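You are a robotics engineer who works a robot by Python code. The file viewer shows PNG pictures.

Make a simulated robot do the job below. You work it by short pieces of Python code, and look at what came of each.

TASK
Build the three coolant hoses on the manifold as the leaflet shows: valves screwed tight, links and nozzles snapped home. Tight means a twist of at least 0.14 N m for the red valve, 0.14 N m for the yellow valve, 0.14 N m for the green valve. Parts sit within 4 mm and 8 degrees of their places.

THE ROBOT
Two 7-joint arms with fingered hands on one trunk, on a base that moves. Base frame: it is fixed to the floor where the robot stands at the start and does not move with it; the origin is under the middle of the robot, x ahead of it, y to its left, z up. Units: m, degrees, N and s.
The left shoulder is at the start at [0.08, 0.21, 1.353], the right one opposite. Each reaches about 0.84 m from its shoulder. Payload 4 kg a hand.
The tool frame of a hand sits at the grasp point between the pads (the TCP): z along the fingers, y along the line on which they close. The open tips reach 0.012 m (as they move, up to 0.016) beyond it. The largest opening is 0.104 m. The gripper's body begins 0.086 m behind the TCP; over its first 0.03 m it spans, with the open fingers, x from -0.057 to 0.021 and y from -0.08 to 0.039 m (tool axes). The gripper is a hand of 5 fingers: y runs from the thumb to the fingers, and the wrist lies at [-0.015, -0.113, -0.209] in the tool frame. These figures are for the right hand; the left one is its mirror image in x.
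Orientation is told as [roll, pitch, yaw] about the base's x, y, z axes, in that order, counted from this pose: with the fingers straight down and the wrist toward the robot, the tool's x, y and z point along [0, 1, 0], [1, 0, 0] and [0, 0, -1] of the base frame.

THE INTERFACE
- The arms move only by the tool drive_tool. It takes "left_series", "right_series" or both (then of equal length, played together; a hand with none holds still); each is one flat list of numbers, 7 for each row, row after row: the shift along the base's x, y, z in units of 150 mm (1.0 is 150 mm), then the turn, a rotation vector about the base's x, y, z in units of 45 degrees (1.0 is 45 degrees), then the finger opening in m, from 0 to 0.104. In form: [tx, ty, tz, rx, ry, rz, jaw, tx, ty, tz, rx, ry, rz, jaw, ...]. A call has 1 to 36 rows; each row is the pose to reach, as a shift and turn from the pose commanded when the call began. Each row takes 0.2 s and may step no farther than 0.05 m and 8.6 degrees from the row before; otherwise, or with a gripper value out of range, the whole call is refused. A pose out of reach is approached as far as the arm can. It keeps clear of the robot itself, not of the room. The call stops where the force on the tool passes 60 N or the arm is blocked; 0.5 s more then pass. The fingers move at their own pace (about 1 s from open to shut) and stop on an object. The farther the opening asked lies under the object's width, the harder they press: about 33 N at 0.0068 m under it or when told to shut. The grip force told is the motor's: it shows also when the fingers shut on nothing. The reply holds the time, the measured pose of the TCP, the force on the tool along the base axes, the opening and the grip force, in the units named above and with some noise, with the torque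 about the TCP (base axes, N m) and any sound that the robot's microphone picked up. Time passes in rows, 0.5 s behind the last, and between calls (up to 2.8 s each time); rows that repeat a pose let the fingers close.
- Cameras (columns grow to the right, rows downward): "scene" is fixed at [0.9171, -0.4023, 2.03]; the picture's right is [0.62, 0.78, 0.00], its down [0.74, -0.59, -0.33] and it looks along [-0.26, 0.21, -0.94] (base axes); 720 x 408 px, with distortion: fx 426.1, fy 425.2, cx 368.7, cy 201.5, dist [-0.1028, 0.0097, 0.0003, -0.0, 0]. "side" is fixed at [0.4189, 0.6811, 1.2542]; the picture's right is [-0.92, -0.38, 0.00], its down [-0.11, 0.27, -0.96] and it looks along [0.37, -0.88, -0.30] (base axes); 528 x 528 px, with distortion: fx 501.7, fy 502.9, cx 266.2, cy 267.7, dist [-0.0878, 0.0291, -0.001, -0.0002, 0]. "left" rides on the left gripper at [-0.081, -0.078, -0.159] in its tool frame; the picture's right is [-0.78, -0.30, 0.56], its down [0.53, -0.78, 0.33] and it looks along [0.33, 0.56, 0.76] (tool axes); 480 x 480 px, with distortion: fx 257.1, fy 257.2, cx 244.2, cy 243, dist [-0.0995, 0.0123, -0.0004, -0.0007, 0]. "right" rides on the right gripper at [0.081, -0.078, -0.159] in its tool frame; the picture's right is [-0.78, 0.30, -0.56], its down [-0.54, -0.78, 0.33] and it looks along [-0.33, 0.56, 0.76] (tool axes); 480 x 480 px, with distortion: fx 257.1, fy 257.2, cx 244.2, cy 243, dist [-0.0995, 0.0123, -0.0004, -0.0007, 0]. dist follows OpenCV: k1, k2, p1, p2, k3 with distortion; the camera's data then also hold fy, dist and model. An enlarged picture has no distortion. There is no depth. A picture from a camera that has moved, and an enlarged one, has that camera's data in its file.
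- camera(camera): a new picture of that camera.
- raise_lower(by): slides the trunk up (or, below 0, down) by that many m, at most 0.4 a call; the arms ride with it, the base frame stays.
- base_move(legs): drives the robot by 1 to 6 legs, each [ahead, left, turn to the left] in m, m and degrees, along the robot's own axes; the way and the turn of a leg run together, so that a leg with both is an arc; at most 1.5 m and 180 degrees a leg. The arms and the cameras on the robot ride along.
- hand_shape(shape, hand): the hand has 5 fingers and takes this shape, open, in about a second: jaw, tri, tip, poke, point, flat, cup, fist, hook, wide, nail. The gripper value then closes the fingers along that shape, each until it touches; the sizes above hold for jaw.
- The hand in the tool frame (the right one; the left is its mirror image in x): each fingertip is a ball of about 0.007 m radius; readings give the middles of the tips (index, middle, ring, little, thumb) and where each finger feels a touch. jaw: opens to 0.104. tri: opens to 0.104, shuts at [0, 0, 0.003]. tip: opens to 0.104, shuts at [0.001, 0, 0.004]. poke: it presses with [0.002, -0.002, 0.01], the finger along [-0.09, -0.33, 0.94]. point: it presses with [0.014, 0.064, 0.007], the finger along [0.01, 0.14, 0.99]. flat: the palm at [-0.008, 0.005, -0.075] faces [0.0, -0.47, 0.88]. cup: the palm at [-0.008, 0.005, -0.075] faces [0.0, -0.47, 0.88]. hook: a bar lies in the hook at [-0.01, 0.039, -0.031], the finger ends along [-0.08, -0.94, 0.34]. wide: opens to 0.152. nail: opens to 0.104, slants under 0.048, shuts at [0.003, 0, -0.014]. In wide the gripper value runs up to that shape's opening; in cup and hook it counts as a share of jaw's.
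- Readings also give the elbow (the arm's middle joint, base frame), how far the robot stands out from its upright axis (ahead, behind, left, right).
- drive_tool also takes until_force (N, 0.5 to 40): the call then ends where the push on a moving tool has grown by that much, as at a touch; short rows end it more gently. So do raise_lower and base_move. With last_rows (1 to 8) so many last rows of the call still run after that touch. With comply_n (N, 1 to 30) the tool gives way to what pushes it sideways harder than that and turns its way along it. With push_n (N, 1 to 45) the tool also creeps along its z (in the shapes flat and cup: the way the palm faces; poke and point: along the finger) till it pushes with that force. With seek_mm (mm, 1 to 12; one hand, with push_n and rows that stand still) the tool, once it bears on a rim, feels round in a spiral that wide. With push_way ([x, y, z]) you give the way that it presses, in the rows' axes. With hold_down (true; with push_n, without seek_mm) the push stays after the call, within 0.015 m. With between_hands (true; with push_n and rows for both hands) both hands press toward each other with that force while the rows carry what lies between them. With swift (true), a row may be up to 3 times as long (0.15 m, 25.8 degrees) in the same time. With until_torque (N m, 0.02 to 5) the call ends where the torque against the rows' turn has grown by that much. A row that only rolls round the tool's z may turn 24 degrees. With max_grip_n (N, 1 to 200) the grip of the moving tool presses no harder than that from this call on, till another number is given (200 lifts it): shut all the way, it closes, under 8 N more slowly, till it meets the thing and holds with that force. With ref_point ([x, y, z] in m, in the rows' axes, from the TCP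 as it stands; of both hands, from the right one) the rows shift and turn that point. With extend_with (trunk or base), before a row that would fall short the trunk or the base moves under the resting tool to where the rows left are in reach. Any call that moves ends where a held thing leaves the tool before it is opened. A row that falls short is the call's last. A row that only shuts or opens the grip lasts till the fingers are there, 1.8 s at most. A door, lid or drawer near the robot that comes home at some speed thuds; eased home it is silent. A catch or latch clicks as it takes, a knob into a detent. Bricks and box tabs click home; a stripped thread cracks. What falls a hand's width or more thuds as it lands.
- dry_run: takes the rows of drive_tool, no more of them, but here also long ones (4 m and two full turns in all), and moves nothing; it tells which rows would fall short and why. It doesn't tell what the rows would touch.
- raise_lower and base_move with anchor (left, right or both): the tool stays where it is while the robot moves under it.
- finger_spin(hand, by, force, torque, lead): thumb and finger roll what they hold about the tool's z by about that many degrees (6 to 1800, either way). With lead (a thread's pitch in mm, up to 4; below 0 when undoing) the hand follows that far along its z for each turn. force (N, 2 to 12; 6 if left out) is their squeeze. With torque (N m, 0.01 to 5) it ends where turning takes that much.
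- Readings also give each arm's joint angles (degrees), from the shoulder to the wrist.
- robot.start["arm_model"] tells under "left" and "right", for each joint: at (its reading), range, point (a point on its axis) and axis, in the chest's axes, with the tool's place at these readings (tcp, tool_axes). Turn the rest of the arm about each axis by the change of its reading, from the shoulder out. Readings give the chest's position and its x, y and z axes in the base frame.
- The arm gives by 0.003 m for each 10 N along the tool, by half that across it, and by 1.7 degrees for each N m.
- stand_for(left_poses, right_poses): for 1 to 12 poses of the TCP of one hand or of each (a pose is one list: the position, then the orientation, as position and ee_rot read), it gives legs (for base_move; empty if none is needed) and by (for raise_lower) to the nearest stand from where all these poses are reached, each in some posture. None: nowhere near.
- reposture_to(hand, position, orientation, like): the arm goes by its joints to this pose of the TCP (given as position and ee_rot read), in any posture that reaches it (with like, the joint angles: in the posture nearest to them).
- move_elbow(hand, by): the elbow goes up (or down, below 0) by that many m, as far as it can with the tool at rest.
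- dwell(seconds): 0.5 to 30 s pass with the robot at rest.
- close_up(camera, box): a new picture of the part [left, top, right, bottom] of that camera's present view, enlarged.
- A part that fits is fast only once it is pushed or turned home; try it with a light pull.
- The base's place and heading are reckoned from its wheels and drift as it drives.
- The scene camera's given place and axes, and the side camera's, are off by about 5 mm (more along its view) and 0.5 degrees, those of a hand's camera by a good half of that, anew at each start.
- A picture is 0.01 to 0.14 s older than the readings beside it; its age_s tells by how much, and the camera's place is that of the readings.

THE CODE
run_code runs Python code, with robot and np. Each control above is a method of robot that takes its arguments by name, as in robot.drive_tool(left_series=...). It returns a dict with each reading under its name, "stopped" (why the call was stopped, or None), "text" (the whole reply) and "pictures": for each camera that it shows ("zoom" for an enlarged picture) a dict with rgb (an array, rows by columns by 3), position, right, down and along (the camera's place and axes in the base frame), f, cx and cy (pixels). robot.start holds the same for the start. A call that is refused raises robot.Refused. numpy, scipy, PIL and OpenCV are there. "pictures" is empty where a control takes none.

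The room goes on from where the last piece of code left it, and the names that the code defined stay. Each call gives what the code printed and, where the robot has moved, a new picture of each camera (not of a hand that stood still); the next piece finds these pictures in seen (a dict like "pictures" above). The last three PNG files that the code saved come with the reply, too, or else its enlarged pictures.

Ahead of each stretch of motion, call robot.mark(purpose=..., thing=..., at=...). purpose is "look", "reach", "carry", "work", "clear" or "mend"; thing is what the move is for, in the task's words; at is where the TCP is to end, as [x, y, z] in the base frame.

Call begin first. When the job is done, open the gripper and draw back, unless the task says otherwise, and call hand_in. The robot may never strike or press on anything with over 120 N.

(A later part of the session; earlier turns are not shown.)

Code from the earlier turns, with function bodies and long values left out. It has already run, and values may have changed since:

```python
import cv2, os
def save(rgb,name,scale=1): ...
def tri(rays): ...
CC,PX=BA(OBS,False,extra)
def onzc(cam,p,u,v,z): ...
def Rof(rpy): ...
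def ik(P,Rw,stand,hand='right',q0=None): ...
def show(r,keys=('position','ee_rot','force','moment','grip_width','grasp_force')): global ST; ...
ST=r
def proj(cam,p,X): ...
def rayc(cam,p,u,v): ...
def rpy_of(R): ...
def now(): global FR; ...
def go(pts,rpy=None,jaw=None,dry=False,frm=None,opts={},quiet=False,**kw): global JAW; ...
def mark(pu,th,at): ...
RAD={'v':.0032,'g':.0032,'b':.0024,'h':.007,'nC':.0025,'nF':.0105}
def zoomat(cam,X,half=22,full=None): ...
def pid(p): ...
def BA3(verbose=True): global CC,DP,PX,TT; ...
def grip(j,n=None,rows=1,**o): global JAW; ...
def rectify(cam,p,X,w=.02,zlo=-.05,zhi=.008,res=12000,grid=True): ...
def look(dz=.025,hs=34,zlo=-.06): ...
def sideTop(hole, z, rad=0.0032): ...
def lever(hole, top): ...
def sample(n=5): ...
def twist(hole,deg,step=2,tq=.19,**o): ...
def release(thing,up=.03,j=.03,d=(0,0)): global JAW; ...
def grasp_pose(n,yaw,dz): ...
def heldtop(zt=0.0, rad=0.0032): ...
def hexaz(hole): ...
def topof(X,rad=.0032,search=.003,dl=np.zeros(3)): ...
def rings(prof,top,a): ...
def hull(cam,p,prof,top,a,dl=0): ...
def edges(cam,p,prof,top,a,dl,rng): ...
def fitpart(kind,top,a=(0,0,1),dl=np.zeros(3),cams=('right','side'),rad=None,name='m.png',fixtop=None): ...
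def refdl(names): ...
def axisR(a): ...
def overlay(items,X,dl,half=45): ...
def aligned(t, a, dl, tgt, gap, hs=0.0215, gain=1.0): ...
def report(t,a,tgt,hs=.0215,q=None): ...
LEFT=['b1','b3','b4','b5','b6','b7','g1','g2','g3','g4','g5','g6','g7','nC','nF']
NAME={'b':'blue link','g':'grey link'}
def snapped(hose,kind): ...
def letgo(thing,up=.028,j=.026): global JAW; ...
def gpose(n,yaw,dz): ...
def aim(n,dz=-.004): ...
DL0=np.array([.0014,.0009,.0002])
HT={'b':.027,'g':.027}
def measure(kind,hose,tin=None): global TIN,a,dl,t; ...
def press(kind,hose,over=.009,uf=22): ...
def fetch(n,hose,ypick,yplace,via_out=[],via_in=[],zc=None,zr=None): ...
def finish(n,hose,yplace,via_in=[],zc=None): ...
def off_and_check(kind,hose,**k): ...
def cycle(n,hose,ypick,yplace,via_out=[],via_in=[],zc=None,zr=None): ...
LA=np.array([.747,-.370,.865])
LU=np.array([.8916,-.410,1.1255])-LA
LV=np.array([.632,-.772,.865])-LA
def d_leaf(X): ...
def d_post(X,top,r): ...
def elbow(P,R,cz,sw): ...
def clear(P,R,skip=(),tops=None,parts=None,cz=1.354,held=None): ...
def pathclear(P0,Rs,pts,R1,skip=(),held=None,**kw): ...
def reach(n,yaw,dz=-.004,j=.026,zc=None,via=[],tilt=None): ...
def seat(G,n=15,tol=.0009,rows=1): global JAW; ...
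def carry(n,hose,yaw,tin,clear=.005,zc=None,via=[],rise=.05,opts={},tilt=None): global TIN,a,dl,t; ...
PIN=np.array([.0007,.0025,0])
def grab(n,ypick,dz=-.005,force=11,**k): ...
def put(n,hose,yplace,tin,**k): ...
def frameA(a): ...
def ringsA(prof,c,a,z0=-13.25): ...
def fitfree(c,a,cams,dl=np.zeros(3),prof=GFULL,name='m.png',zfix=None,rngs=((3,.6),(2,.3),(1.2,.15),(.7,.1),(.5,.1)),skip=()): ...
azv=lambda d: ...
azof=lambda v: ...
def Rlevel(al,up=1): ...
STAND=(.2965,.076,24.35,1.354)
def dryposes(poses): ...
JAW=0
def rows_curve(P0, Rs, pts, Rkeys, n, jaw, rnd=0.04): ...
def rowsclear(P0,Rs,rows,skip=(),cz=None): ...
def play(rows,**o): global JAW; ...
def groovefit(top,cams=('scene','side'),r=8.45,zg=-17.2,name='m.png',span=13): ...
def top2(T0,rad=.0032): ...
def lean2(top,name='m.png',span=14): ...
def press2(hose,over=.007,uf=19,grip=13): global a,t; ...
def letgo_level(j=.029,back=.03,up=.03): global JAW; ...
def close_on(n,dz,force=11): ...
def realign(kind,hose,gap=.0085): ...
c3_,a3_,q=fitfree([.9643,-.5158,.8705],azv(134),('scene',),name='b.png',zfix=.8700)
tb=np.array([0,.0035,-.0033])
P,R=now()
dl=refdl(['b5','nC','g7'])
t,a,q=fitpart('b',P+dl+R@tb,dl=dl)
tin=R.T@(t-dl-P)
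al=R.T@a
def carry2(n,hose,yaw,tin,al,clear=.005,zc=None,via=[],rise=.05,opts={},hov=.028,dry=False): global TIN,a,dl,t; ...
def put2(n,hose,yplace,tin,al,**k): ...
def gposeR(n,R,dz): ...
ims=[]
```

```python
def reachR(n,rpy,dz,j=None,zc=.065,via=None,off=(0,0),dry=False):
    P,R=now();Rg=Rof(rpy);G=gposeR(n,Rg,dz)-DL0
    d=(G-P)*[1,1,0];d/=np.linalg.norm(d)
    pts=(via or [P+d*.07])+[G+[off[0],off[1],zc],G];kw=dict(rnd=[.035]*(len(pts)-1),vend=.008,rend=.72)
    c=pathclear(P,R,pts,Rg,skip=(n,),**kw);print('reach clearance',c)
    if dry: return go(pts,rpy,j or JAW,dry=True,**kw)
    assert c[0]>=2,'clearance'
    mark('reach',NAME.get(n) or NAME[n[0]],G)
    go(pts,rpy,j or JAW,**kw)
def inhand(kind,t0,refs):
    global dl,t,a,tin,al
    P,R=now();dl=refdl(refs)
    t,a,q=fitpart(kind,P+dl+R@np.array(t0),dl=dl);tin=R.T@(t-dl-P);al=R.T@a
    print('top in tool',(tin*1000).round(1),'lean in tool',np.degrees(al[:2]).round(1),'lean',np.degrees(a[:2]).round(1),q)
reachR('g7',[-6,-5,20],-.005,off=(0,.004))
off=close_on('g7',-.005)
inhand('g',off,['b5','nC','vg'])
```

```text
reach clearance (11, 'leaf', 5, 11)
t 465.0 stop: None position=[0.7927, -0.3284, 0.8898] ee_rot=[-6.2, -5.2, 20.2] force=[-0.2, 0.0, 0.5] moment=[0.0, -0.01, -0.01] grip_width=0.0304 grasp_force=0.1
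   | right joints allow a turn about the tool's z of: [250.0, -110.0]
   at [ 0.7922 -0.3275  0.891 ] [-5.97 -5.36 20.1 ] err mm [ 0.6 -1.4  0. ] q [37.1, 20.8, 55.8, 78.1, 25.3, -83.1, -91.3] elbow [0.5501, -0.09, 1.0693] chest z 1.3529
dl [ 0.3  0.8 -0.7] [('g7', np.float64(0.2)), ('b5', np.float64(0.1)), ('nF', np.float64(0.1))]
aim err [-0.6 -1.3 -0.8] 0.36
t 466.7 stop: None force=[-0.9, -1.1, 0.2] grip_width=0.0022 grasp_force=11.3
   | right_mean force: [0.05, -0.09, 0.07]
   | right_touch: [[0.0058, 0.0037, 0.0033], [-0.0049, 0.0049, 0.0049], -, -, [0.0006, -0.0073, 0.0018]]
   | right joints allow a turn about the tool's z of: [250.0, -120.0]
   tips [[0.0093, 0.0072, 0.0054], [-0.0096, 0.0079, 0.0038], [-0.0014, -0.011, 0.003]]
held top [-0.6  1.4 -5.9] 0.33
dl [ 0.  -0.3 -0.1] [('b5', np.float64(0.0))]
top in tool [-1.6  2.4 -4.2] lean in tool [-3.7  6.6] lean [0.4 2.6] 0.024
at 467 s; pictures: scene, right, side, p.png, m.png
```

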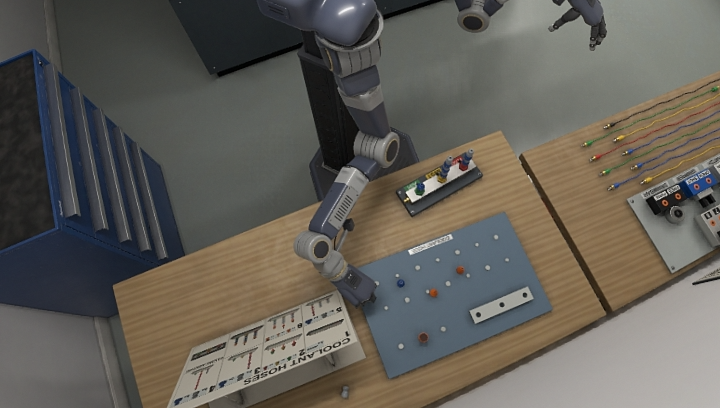

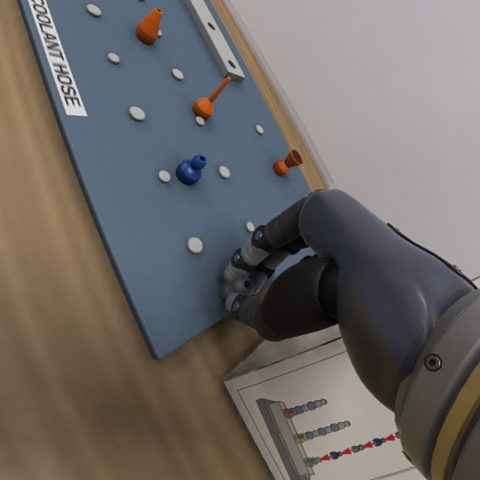

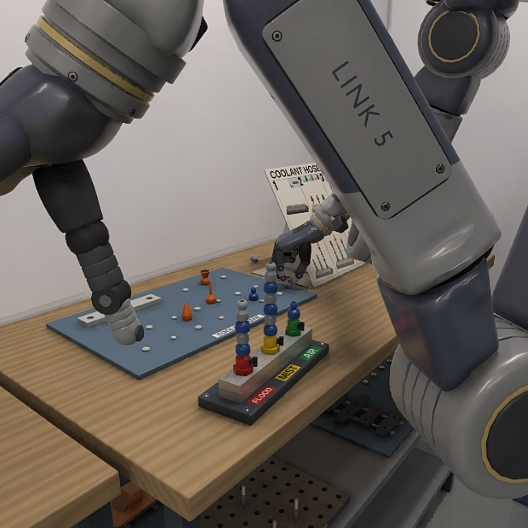

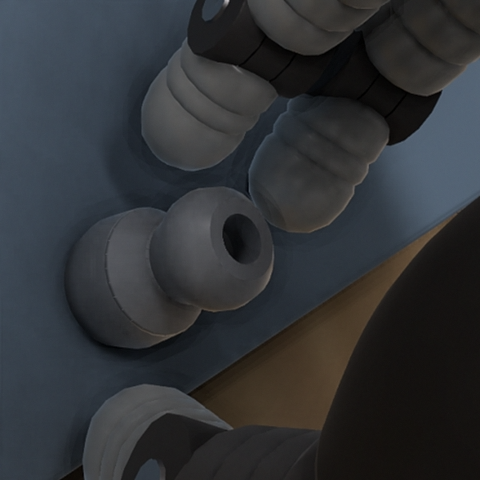

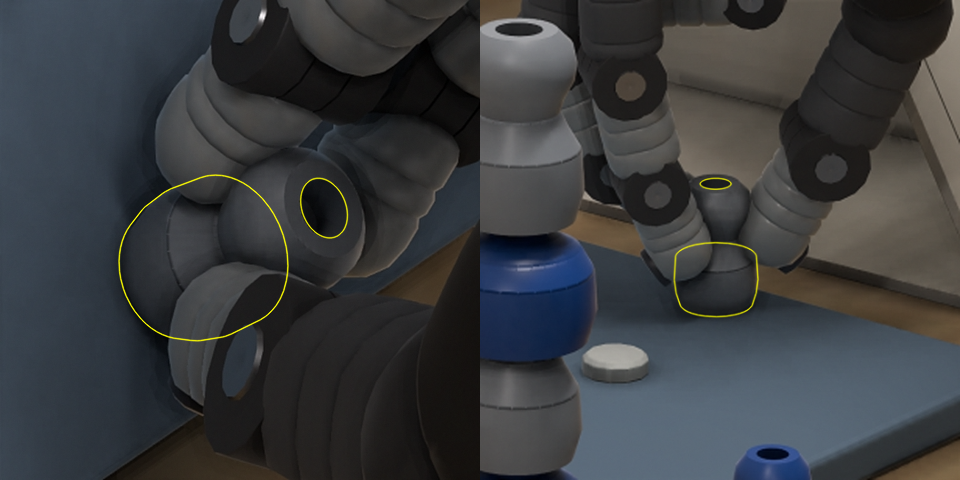

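```python
put2('g7','vg',30,tin+[0,0,-.0008],al,zc=.085)
```

```text
carry clearance (4, 'vg', 29, 13) [-3.7 -6.6 30.2] [ 0.6725 -0.029   0.9881]
t 469.9 stop: None position=[0.6741, -0.0296, 0.9865] ee_rot=[-4.0, -6.4, 30.3] force=[-1.4, 0.3, 0.7] moment=[-0.01, 0.0, 0.0] grip_width=0.002 grasp_force=11.4
   | right_touch: [[0.0068, 0.0039, 0.0028], [-0.0049, 0.0055, 0.0064], -, -, [-0.0004, -0.006, 0.0015]]
   | right joints allow a turn about the tool's z of: [10.0, -70.0]
   at [ 0.6726 -0.0295  0.9868] [-4.02 -6.44 30.3 ] err mm [ 0.2 -0.6 -1.4] q [12.3, -37.0, 11.2, 133.6, 24.5, -56.8, -31.8] elbow [0.2605, -0.1197, 1.125] chest z 1.3532
   tips [[0.0089, 0.0068, 0.0039], [-0.008, 0.007, 0.0039], [-0.0014, -0.011, 0.003]]
dl [1.4 1.7 0.5] [('vr', np.float64(0.2)), ('vy', np.float64(0.1)), ('b5', np.float64(0.3))]
top [-1.2  0.7 32. ] socket [-1.1  0.7 10.5] lean [-0.4  0.2] lean in tool [-3.6  6.2] top in tool [-0.6  1.5 -6.2] 0.012
t 472.2 stop: None position=[0.6767, -0.029, 0.9709] force=[-2.4, -1.6, 16.5] grip_width=0.0043 grasp_force=11.1
   | right_touch: [[0.0065, 0.0038, 0.0043], [-0.0058, 0.0041, 0.0071], -, -, [0.0006, -0.0086, 0.0037]]
   | right joints allow a turn about the tool's z of: [10.0, -70.0]
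   | heard: snap
dl [-0.4  0.7 -0. ] [('vr', np.float64(0.2)), ('vy', np.float64(0.1)), ('b5', np.float64(0.3))]
top [ 0.1 -0.  16.9] socket [ 0.1 -0.1 -4.6] lean [0.1 0.2] lean in tool [-3.6  7. ] top in tool [-0.4  1.3 -7.2] 0.024
HOME
t 474.6 stop: None position=[0.6734, -0.0287, 0.9992] force=[0.3, 0.3, -0.4] grip_width=0.0307
   | right joints allow a turn about the tool's z of: [20.0, -60.0]
top at (np.float64(72.29), -0.07, np.float64(0.41)) expected 72.3
at 475 s; pictures: scene, right, side, m.png
```

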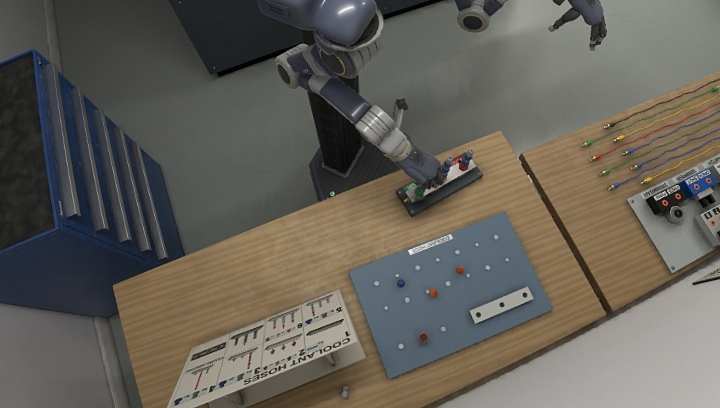

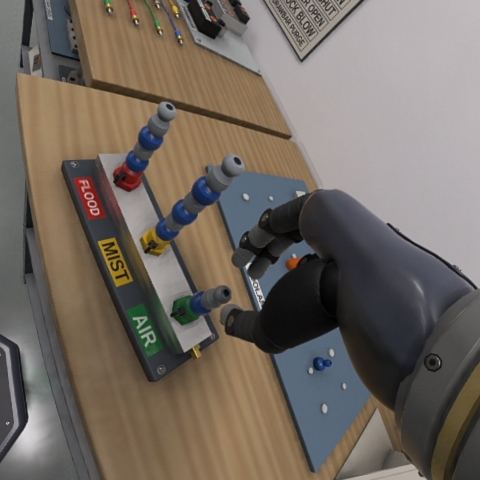

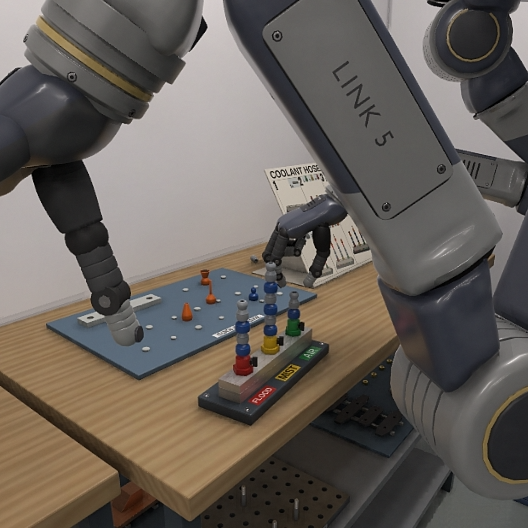

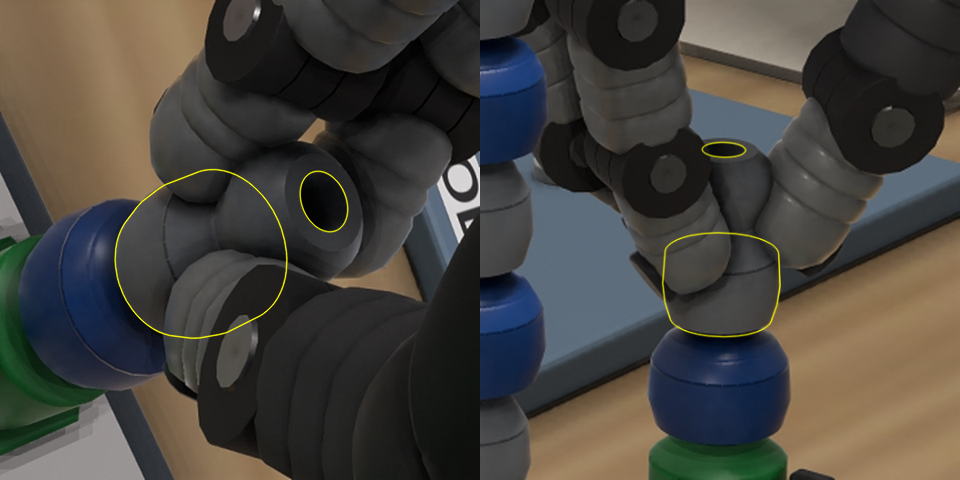

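```python
reachR('b5',[-3,-6,25],-.0022)
off=close_on('b5',-.0022)
inhand('b',off,['nC','nF','vg'])
```

```text
reach clearance (11, 'vg', 23, 0)
t 477.4 stop: None position=[0.8361, -0.2348, 0.8926] ee_rot=[-2.7, -5.9, 25.0] force=[-0.1, 0.5, 0.4] moment=[-0.05, -0.01, 0.0] grip_width=0.0307 grasp_force=0.2
   | right joints allow a turn about the tool's z of: [240.0, -130.0]
   at [ 0.8358 -0.234   0.8927] [-2.57 -5.88 24.9 ] err mm [ 0.2 -0.9 -1.1] q [25.3, 15.1, 48.1, 81.6, 29.9, -77.9, -78.0] elbow [0.5204, -0.0693, 1.0601] chest z 1.3537
dl [1.1 0.7 0.4] [('b5', np.float64(0.1)), ('nC', np.float64(0.0))]
aim err [-0.1 -1.  -0.9] 0.41
t 480.1 stop: None force=[-0.3, -0.4, -0.4] grip_width=0.0058 grasp_force=5.0
   | right_mean force: [0.21, -0.09, -0.04]
   | right_touch: [[0.0065, 0.0058, 0.0029], -, -, -, [0.0019, -0.0034, 0.0028]]
   | right joints allow a turn about the tool's z of: [240.0, -130.0]
   tips [[0.0094, 0.011, 0.0042], [-0.0089, 0.0025, 0.0032], [0.0002, -0.0099, 0.0025]]
held top [ 1.4  3.4 -3. ] 0.34
Traceback (most recent call last):
  File "code103", line 3, in <module>
    off=close_on('b5',-.0022)
  File "code83", line 8, in close_on
    assert tch[0] and tch[1] and tch[4] and ST['right_grasp_force']>7,'grip'
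           ^^^^^^^^^^^^^^^^^^^^^^^^^^^^^^^^^^^^^^^^^^^^^^^^^^^^^^^^^^
AssertionError: grip
at 480 s; pictures: scene, right, side, p.png
```

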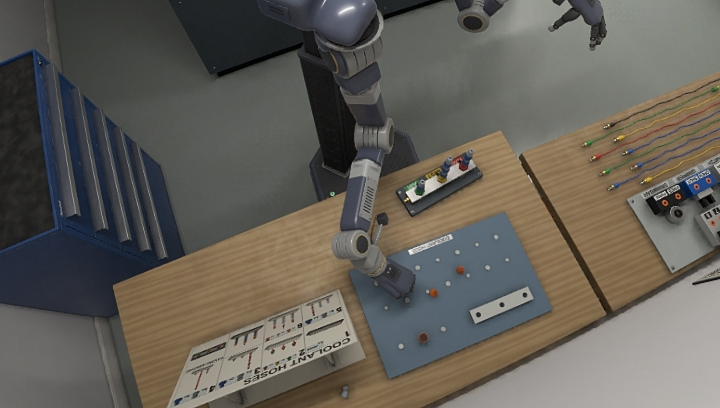

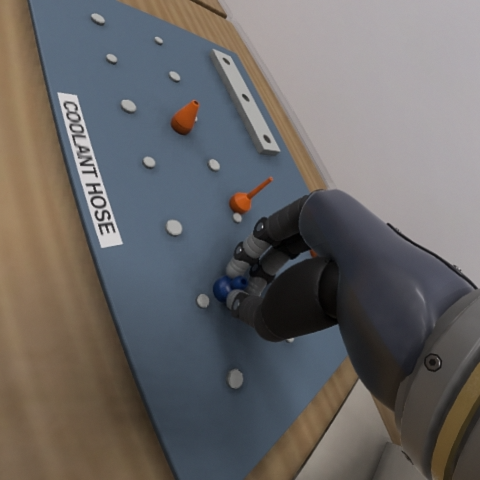

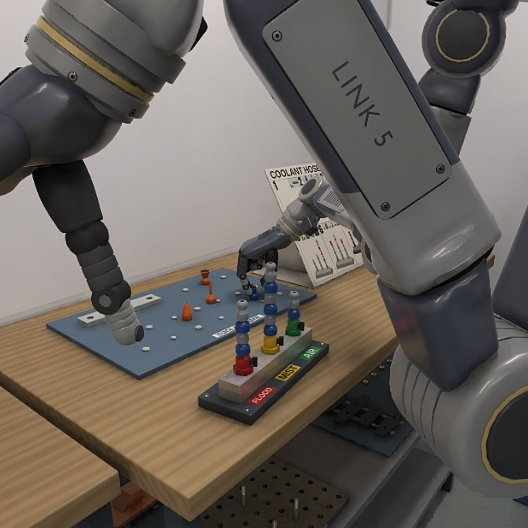

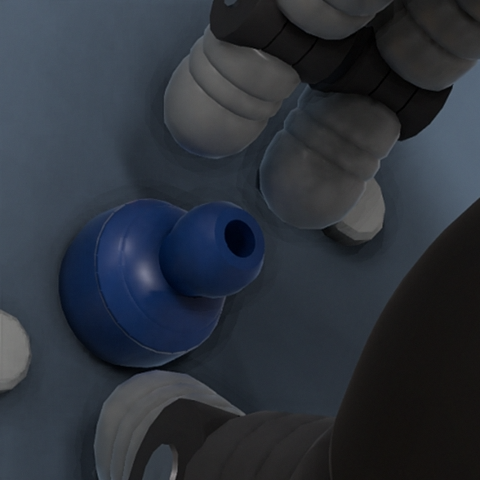

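```python
r=robot.dwell(seconds=.5);show(r);print(r['right_fingertips'])
inhand('b',[.0014,.0034,-.003],['nC','nN' if 'nN' in RAD else 'nC'])
```

```text
t 480.6 stop: None position=[0.8364, -0.2341, 0.8922] ee_rot=[-2.8, -6.0, 24.9] force=[0.7, -0.3, 0.5] moment=[0.02, 0.02, -0.01] grip_width=0.0047 grasp_force=5.0
   | right_mean force: [-0.18, 0.24, 0.21]
   | right_touch: [[0.0072, 0.0062, 0.0031], -, -, -, [0.0026, -0.0049, 0.0032]]
[[0.0094, 0.011, 0.0042], [-0.0089, 0.0025, 0.0032], [-0.0254, -0.0057, -0.0643], [-0.0363, -0.0053, -0.0691], [0.0002, -0.0099, 0.0025]]
dl [0.5 0.3 0.9] [('nC', np.float64(0.0)), ('nC', np.float64(0.0))]
top in tool [ 0.7  4.7 -0.9] lean in tool [-4.9  9.7] lean [ 4.4 -0.4] 0.034
at 481 s; pictures: scene, side, m.png
```

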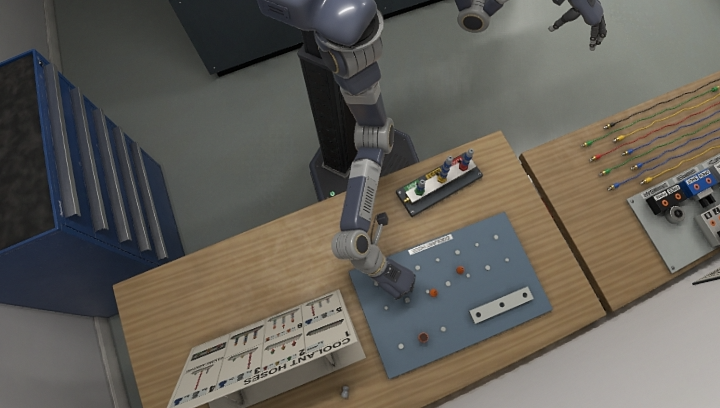

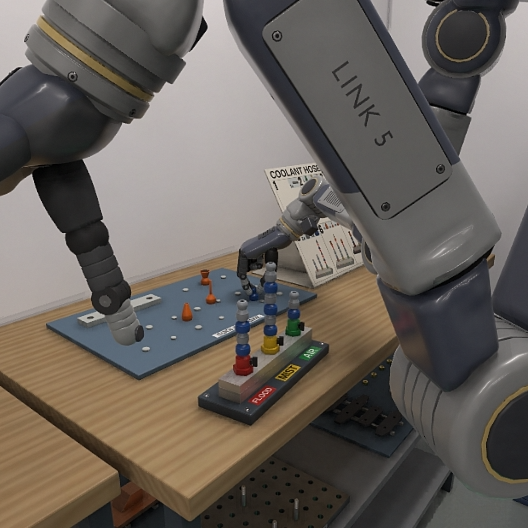

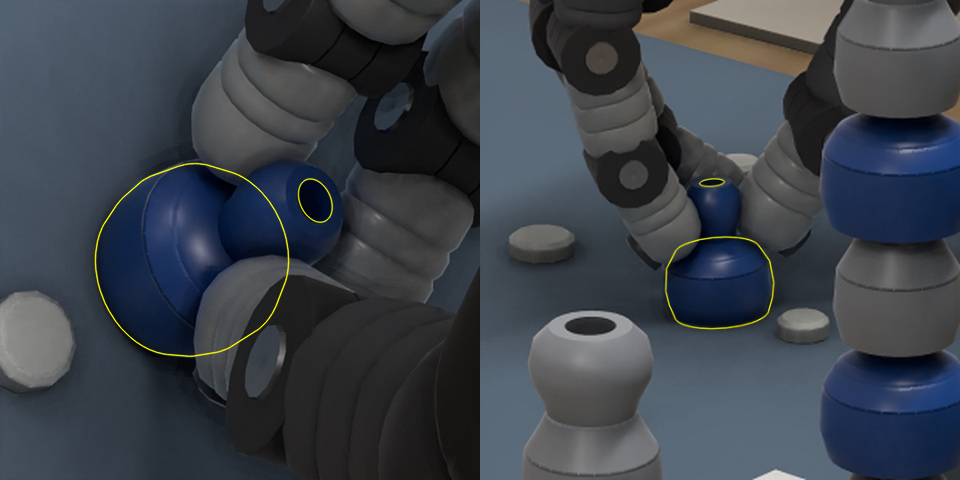

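```python
mark('mend','blue link',now()[0])
grip(.02)
P,R=now();PX['b5o']=PX['b5'].copy()
dl=refdl(['nC']);t,a,q=fitpart('b',PX['b5'],dl=dl);print((t-PX['b5'])*1000,np.degrees(a[:2]),q,'in tool',R.T@(t-dl-P)*1000)
P,G,s=aim('b5',-.0022);print(R.T@(G-P)*1000,ST['right_fingertips'])
```

```text
t 482.1 stop: None position=[0.8364, -0.2341, 0.8921] ee_rot=[-2.8, -6.0, 24.9] force=[0.4, -0.2, 0.3] moment=[-0.01, -0.04, -0.03] grip_width=0.0187 grasp_force=0.0
   | right_mean force: [0.09, -0.24, -0.3]
   | right joints allow a turn about the tool's z of: [240.0, -130.0]
   tips [[0.0081, 0.0175, 0.0042], [-0.0012, -0.0182, 0.003]]
dl [0.5 0.2 0.9] [('nC', np.float64(0.1))]
[-0.88998315 -0.82092462 -0.5685219 ] [ 0.55816542 -0.74080533] 0.037 in tool [ 0.75330715  3.77854688 -0.73145963]
dl [1.9 0.9 0.4] [('b5', np.float64(0.4)), ('nC', np.float64(0.3))]
aim err [ 0.5 -0.9  0.3] 0.38
[ 1.01626802 -0.12983681  0.25478028] [[0.0081, 0.0175, 0.0042], [-0.0091, 0.0149, 0.0034], [-0.0252, -0.007, -0.056], [-0.0369, -0.0083, -0.0641], [-0.0012, -0.0182, 0.003]]
at 482 s; pictures: scene, right, side, m.png, p.png
```

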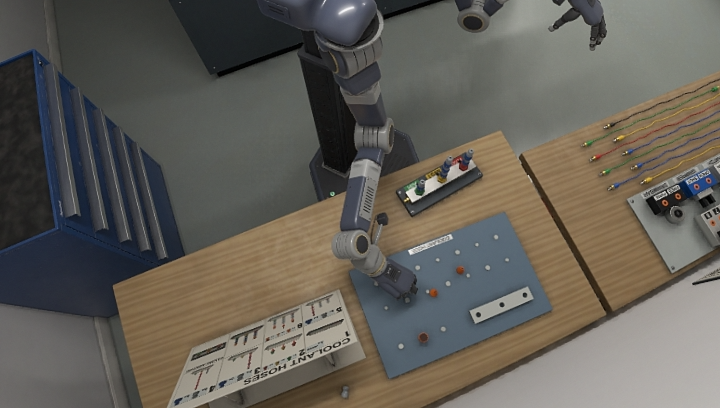

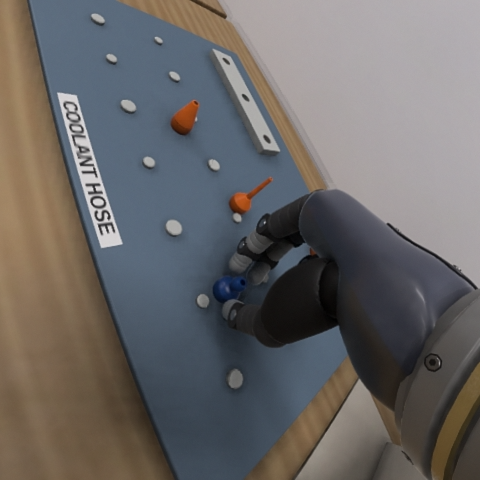

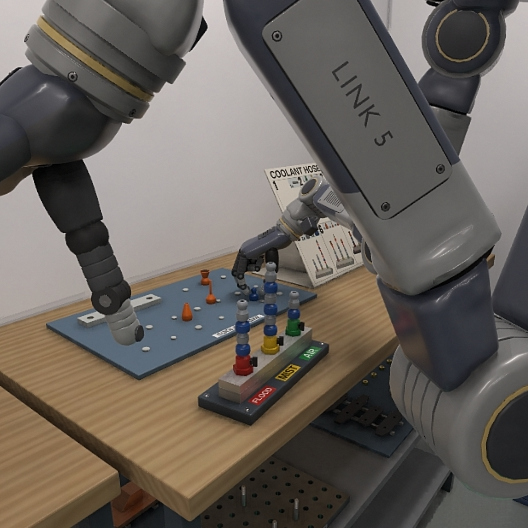

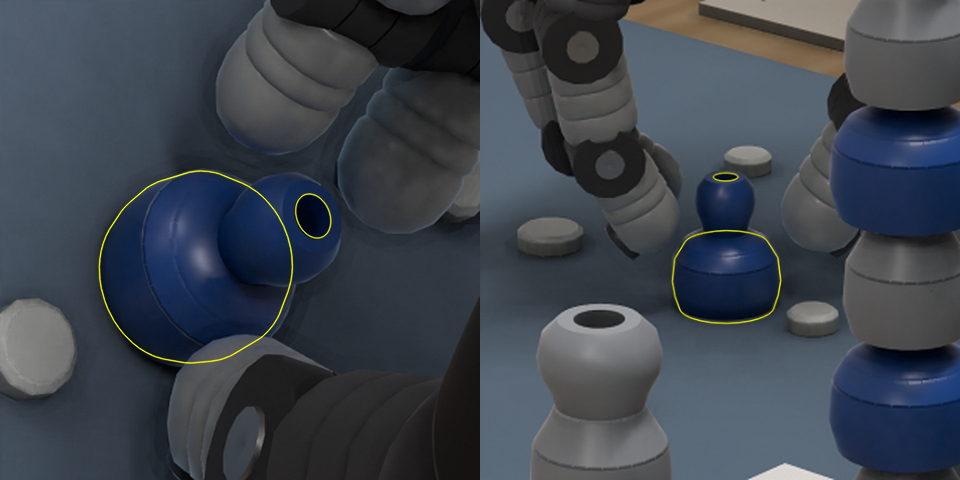

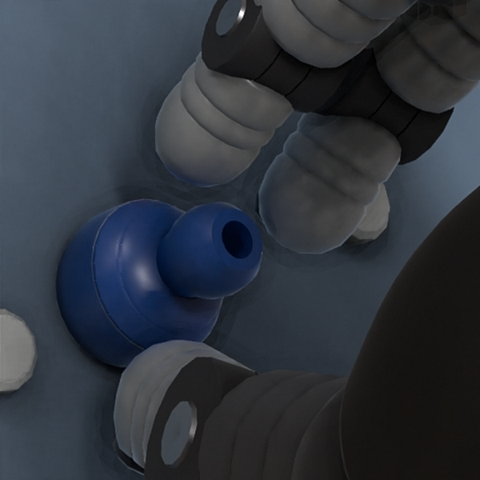

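```python
P,R=now();seat(P+R@np.array([.0016,.0011,.0012]),11,rows=2)
P,R=now();off,s=heldtop(-.003,RAD['b']);print(off*1000,s)
inhand('b',off,['nC'])
```

```text
t 483.6 stop: None force=[-0.2, 0.4, 0.1] grip_width=0.003 grasp_force=7.5
   | right_mean force: [0.26, 0.06, 0.41]
   | right_touch: [[0.007, 0.0074, 0.0041], [-0.0041, 0.003, 0.002], -, -, [0.0, -0.0035, 0.0027]]
   | right joints allow a turn about the tool's z of: [240.0, -130.0]
   tips [[0.01, 0.0097, 0.0056], [-0.0086, 0.0035, 0.0017], [-0.0011, -0.0083, 0.0021]]
[ 1.22539199  3.89150172 -2.75734327] 0.36057686043734183
dl [0.3 0.2 0.6] [('nC', np.float64(0.0))]
top in tool [ 1.2  3.9 -2.7] lean in tool [-4.3  7.8] lean [ 2.4 -0.7] 0.021
at 484 s; pictures: scene, right, side, m.png
```

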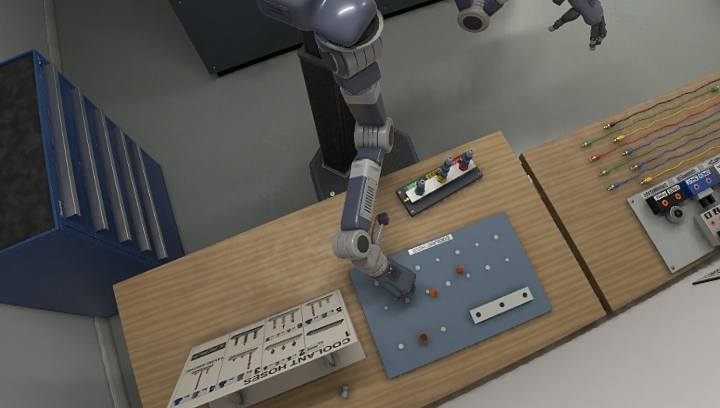

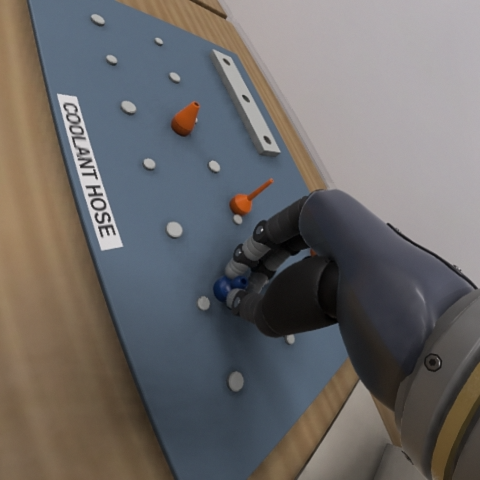

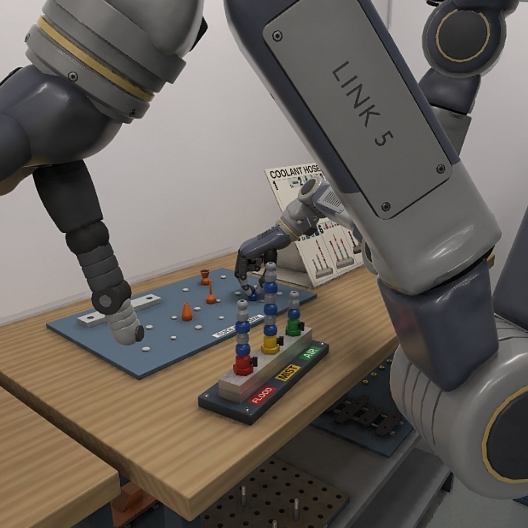

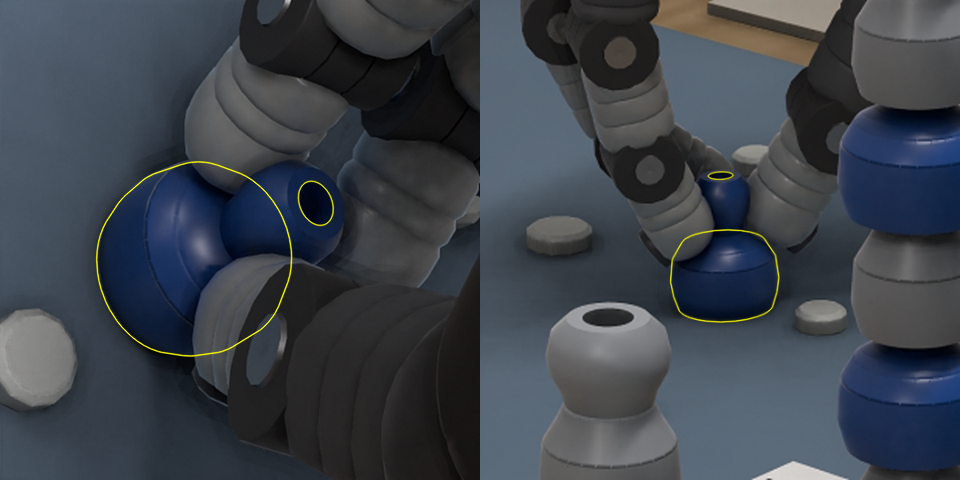

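```python
put2('b5','vg',30,tin,al,zc=.1)
```

```text
carry clearance (4, 'vg', 29, 12) [-4.3 -7.8 30.3] [ 0.6723 -0.0322  1.0074]
t 486.6 stop: None position=[0.6729, -0.0325, 1.0048] ee_rot=[-4.3, -7.7, 30.3] force=[0.0, -0.5, -0.6] moment=[0.03, 0.0, 0.03] grip_width=0.0003 grasp_force=7.7
   | right_touch: [[0.0069, 0.0067, 0.004], [-0.0037, 0.0028, 0.0045], -, -, [0.001, -0.0028, 0.0027]]
   | right joints allow a turn about the tool's z of: [10.0, -60.0]
   at [ 0.6728 -0.0328  1.0063] [-4.23 -7.57 30.22] err mm [ 0.5 -0.6 -1. ] q [10.7, -37.7, 14.1, 136.7, 26.3, -58.1, -31.2] elbow [0.26, -0.1275, 1.1293] chest z 1.3535
   tips [[0.01, 0.0097, 0.0056], [-0.0085, 0.0051, 0.0027], [-0.0008, -0.0087, 0.0029]]
dl [ 0.5  0.8 -0.3] [('vr', np.float64(0.2)), ('vy', np.float64(0.2))]
top [ 0.9 -0.8 30.2] socket [ 0.1 -0.2  8.7] lean [ 2.  -1.5] lean in tool [-6.5  8.5] top in tool [ 0.6  5.  -2.2] 0.012
t 488.9 stop: None position=[0.6736, -0.0315, 0.9911] force=[-1.0, -3.0, 13.4] grip_width=0.0004 grasp_force=10.9
   | right_touch: [[0.0063, 0.0072, 0.004], [-0.0055, 0.0008, 0.0084], -, -, [0.001, -0.0039, 0.0038]]
   | right joints allow a turn about the tool's z of: [10.0, -80.0]
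   | heard: snap
dl [1.1 0.5 0.5] [('vr', np.float64(0.2)), ('vy', np.float64(0.2))]
top [ 0.6  0.  16.6] socket [ 0.3 -0.2 -4.9] lean [0.8 0.4] lean in tool [-7.1 10.2] top in tool [-0.1  4.9 -2.4] 0.035
HOME
t 491.3 stop: None position=[0.6721, -0.0311, 1.0182] force=[0.3, -0.6, 0.1] grip_width=0.0287
   | right joints allow a turn about the tool's z of: [10.0, -60.0]
top at (np.float64(89.29), -0.02, np.float64(0.41)) expected 89.29
at 491 s; pictures: scene, right, side, m.png
```

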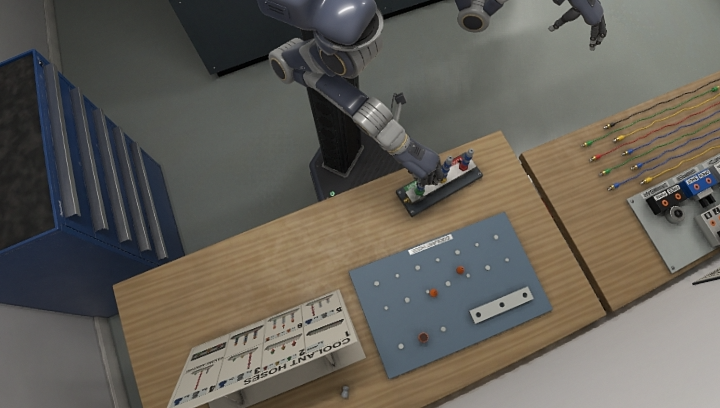

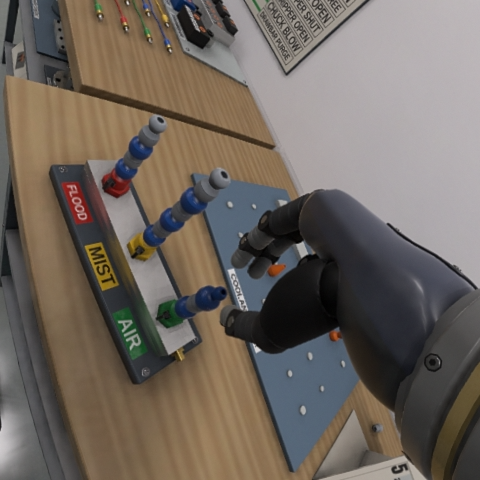

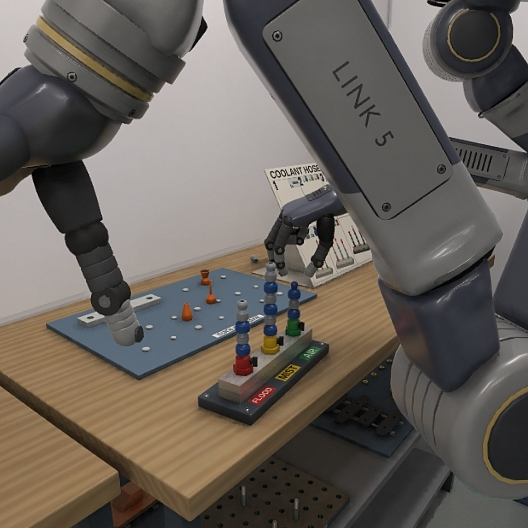

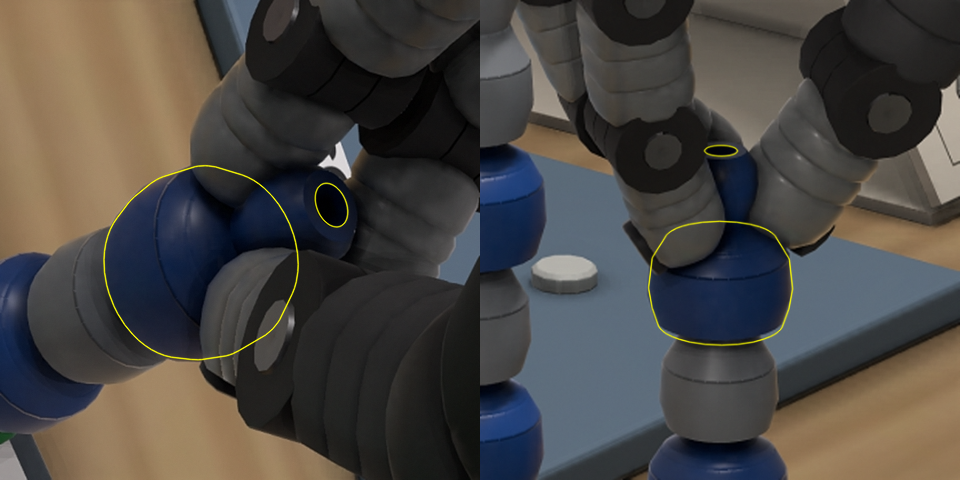

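```python
P,R=now();print(c3_,a3_)
z1=zoomat('scene',c3_+[-.04,.0,.04],60);save(z1['rgb'],'z1.png',2)
z2=zoomat('side',c3_+[-.06,.03,.06],55);save(z2['rgb'],'z2.png',1.6)
z3=zoomat('right',c3_+[-.04,.04,.0],60);save(z3['rgb'],'z3.png',1.6)
```

```text
[ 0.96430376 -0.51512182  0.86998243] [-0.69417154  0.71707276 -0.06270982]
at 491 s; pictures: z1.png, z2.png, z3.png
```

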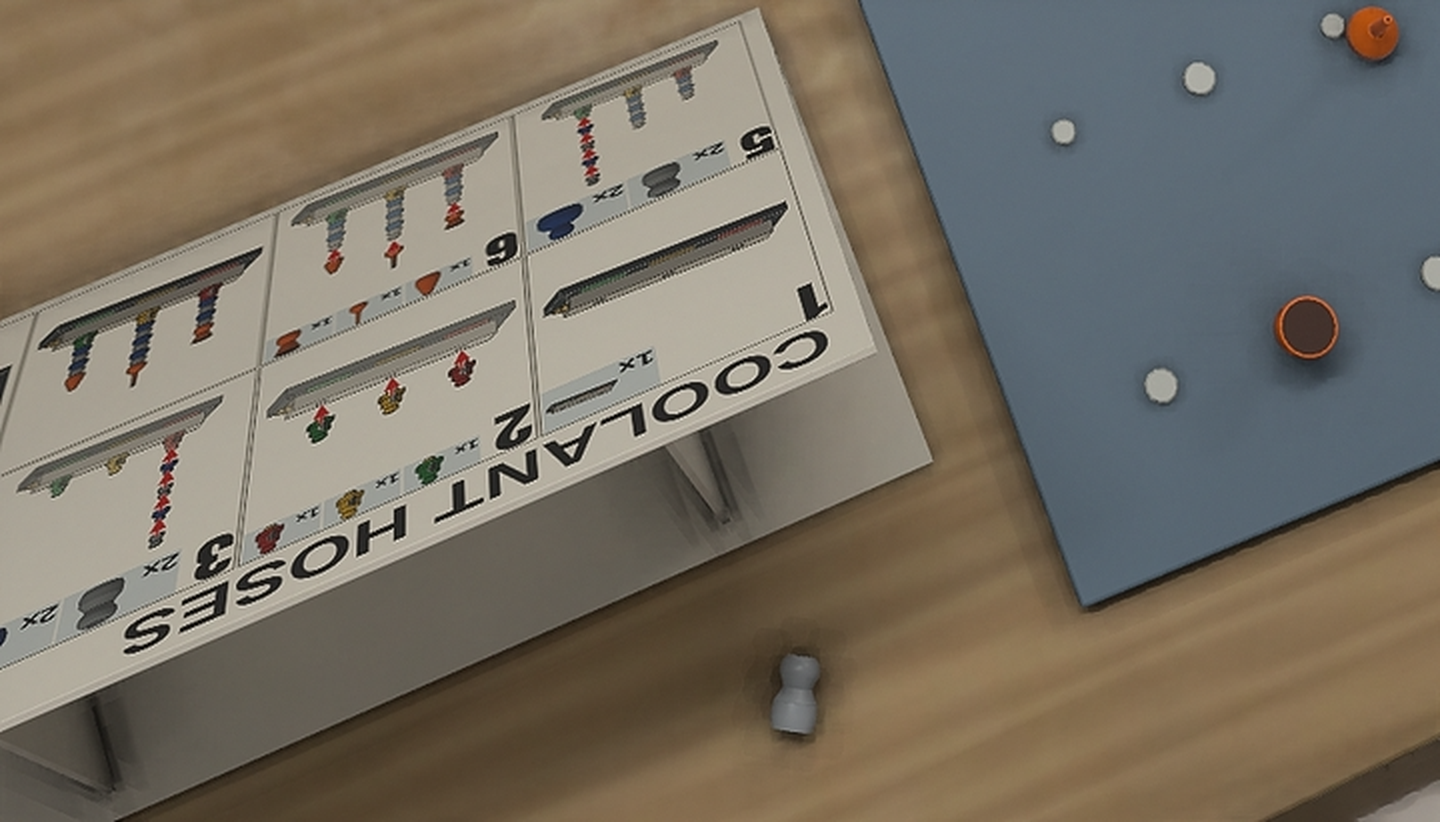

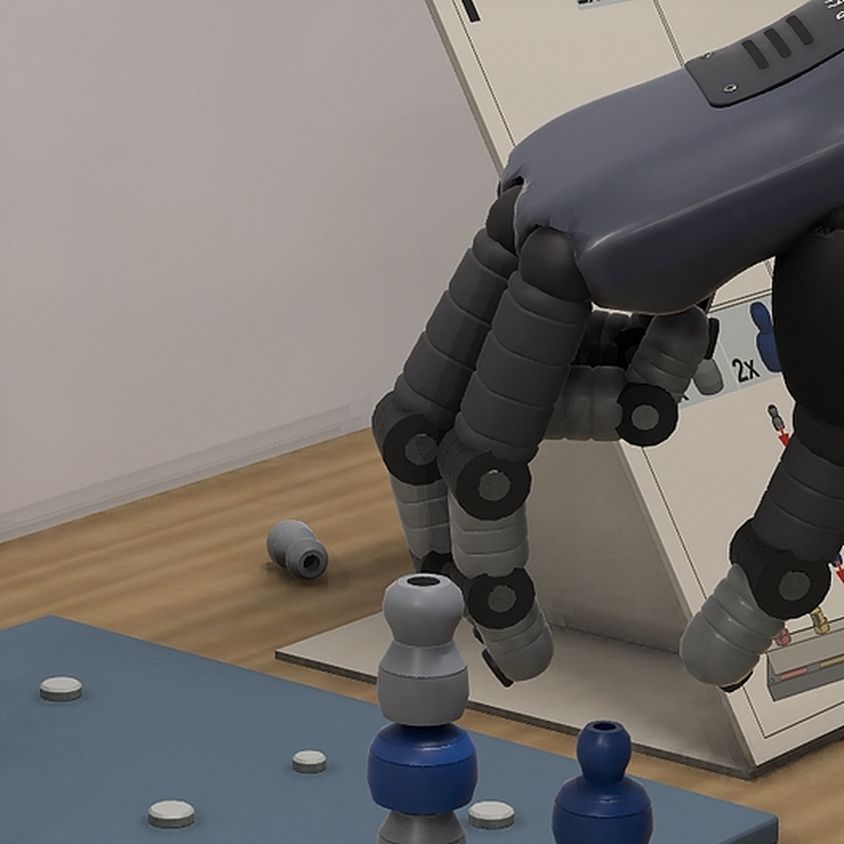

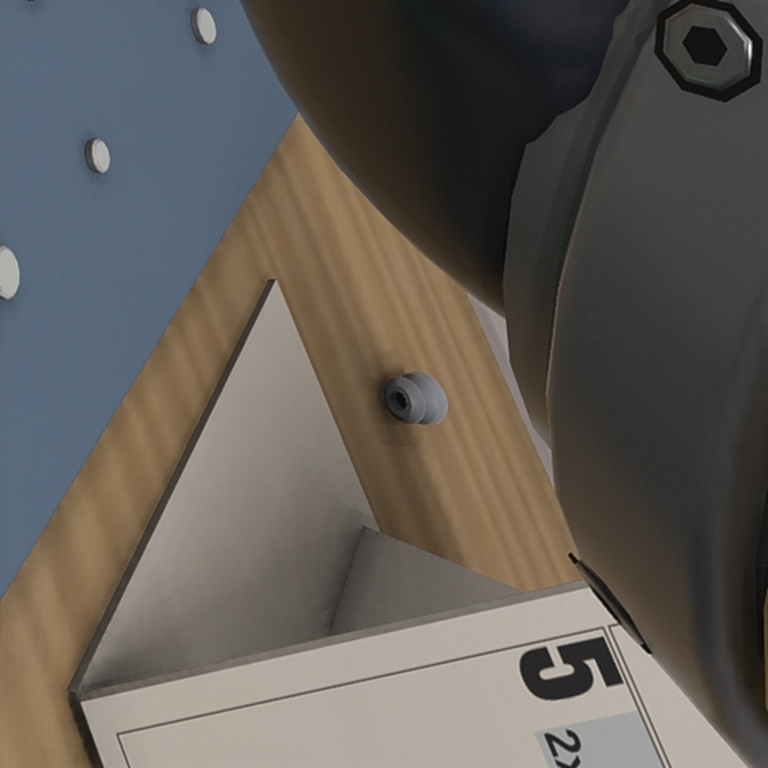

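```python
nT=np.array([.9646,-.2635,0]);tT=np.array([.2635,.9646,0])
def ntz(X): return np.round([X@nT,X@tT,X[2]],4)
def p1(u,v,z): return onzc('scene',z1,u/2,v/2,z)
print('plate corner',ntz(p1(932,462,.865)),'plate rear right',ntz(p1(120,818,.865)),'support foot',ntz(p1(728,522,.865)),'2nd',ntz(p1(113,793,.865)))
print('link',ntz(p1(796,694,.87)),'mat corner',ntz(p1(1085,605,.87)))
Y,e=tri([rayc('scene',z1,728/2,522/2),rayc('right',z3,363/1.6,527/1.6)]);print(ntz(Y),e)
Y,e=tri([rayc('scene',z1,932/2,462/2),rayc('right',z3,274/1.6,280/1.6),rayc('side',z2,277/1.6,652/1.6)]);print(ntz(Y),e)
# back edge of the support: in the plane t = foot's t
for cam,z,(u,v),s in(('right',z3,(520,592),1.6),('scene',z1,(668,445),2)):
    o,d=rayc(cam,z,u/s,v/s);k=(-.244-o@tT)/(d@tT);print(cam,ntz(o+d*k))
c,a_,q=fitfree(c3_,a3_,('scene','side'),zfix=.8705);print(c,a_,azof(a_),q,ntz(c))
print(ST['text'])
```

```text
plate corner [ 1.0101 -0.1626  0.865 ] plate rear right [ 1.0052 -0.4971  0.865 ] support foot [ 0.9988 -0.2451  0.865 ] 2nd [ 0.9959 -0.497   0.865 ]
link [ 1.0664 -0.2434  0.87  ] mat corner [ 1.0813 -0.1283  0.87  ]
[ 0.9987 -0.2455  0.863 ] [np.float64(0.0003221599295316912), np.float64(0.0003221599295317246)]
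[ 1.0098 -0.1629  0.8624] [np.float64(0.0004909801101682181), np.float64(0.0003735876152210828), np.float64(0.0003541745221529765)]
right [ 0.98   -0.244   0.9207]
scene [ 0.9662 -0.244   0.9935]
[ 0.96400085 -0.51516224  0.86933248] [-0.69489293  0.71902531 -0.01124316] 134.0 0.146 [ 1.0656 -0.2429  0.8693]
time: 491.3
left_position: [0.6463, 0.5066, 1.1399]
left_ee_rot: [0.0, 0.1, 24.3]
left_force: [-0.3, -0.3, -0.2]
left_moment: [0.01, -0.01, 0.0]
left_grip_width: 0.1038
left_grasp_force: 0.0
left_shape: jaw
left_fingertips: [[-0.0056, 0.0583, 0.0026], [0.0102, 0.0583, 0.0038], [0.0284, 0.0596, -0.0004], [0.0426, 0.0575, -0.0194], [0.0004, -0.0588, 0.002]]
left_joint angles: [13.8, 34.3, -4.7, 110.3, 8.5, -107.6, -3.8]
left_elbow: [0.3985, 0.3912, 1.0966]
right_position: [0.6721, -0.0311, 1.0182]
right_ee_rot: [-6.8, -9.0, 30.6]
right_force: [0.3, -0.6, 0.1]
right_moment: [-0.01, 0.02, 0.02]
right_grip_width: 0.0287
right_grasp_force: 0.0
right_shape: tri
right_fingertips: [[0.0078, 0.0209, 0.0033], [-0.009, 0.0215, 0.0042], [-0.0249, -0.0064, -0.0559], [-0.036, -0.0079, -0.0623], [0.0002, -0.0218, 0.0034]]
right_joint angles: [11.0, -39.6, 11.9, 139.2, 22.9, -56.0, -30.4]
right_elbow: [0.2507, -0.1287, 1.1342]
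right joints allow a turn about the tool's z of: [10.0, -60.0]
trunk travel left (down, up): [-0.728, 0.112]
robot x, y, heading: [0.2955, 0.0724, 24.5]
stands out: [0.576, 0.27, 0.311, 0.305]
chest position: [0.2957, 0.0751, 1.354]
chest axes: [[0.9111, 0.4123, -0.0014], [-0.4123, 0.9111, -0.0002], [0.0012, 0.0007, 1.0]]
at 491 s; pictures: m.png
```

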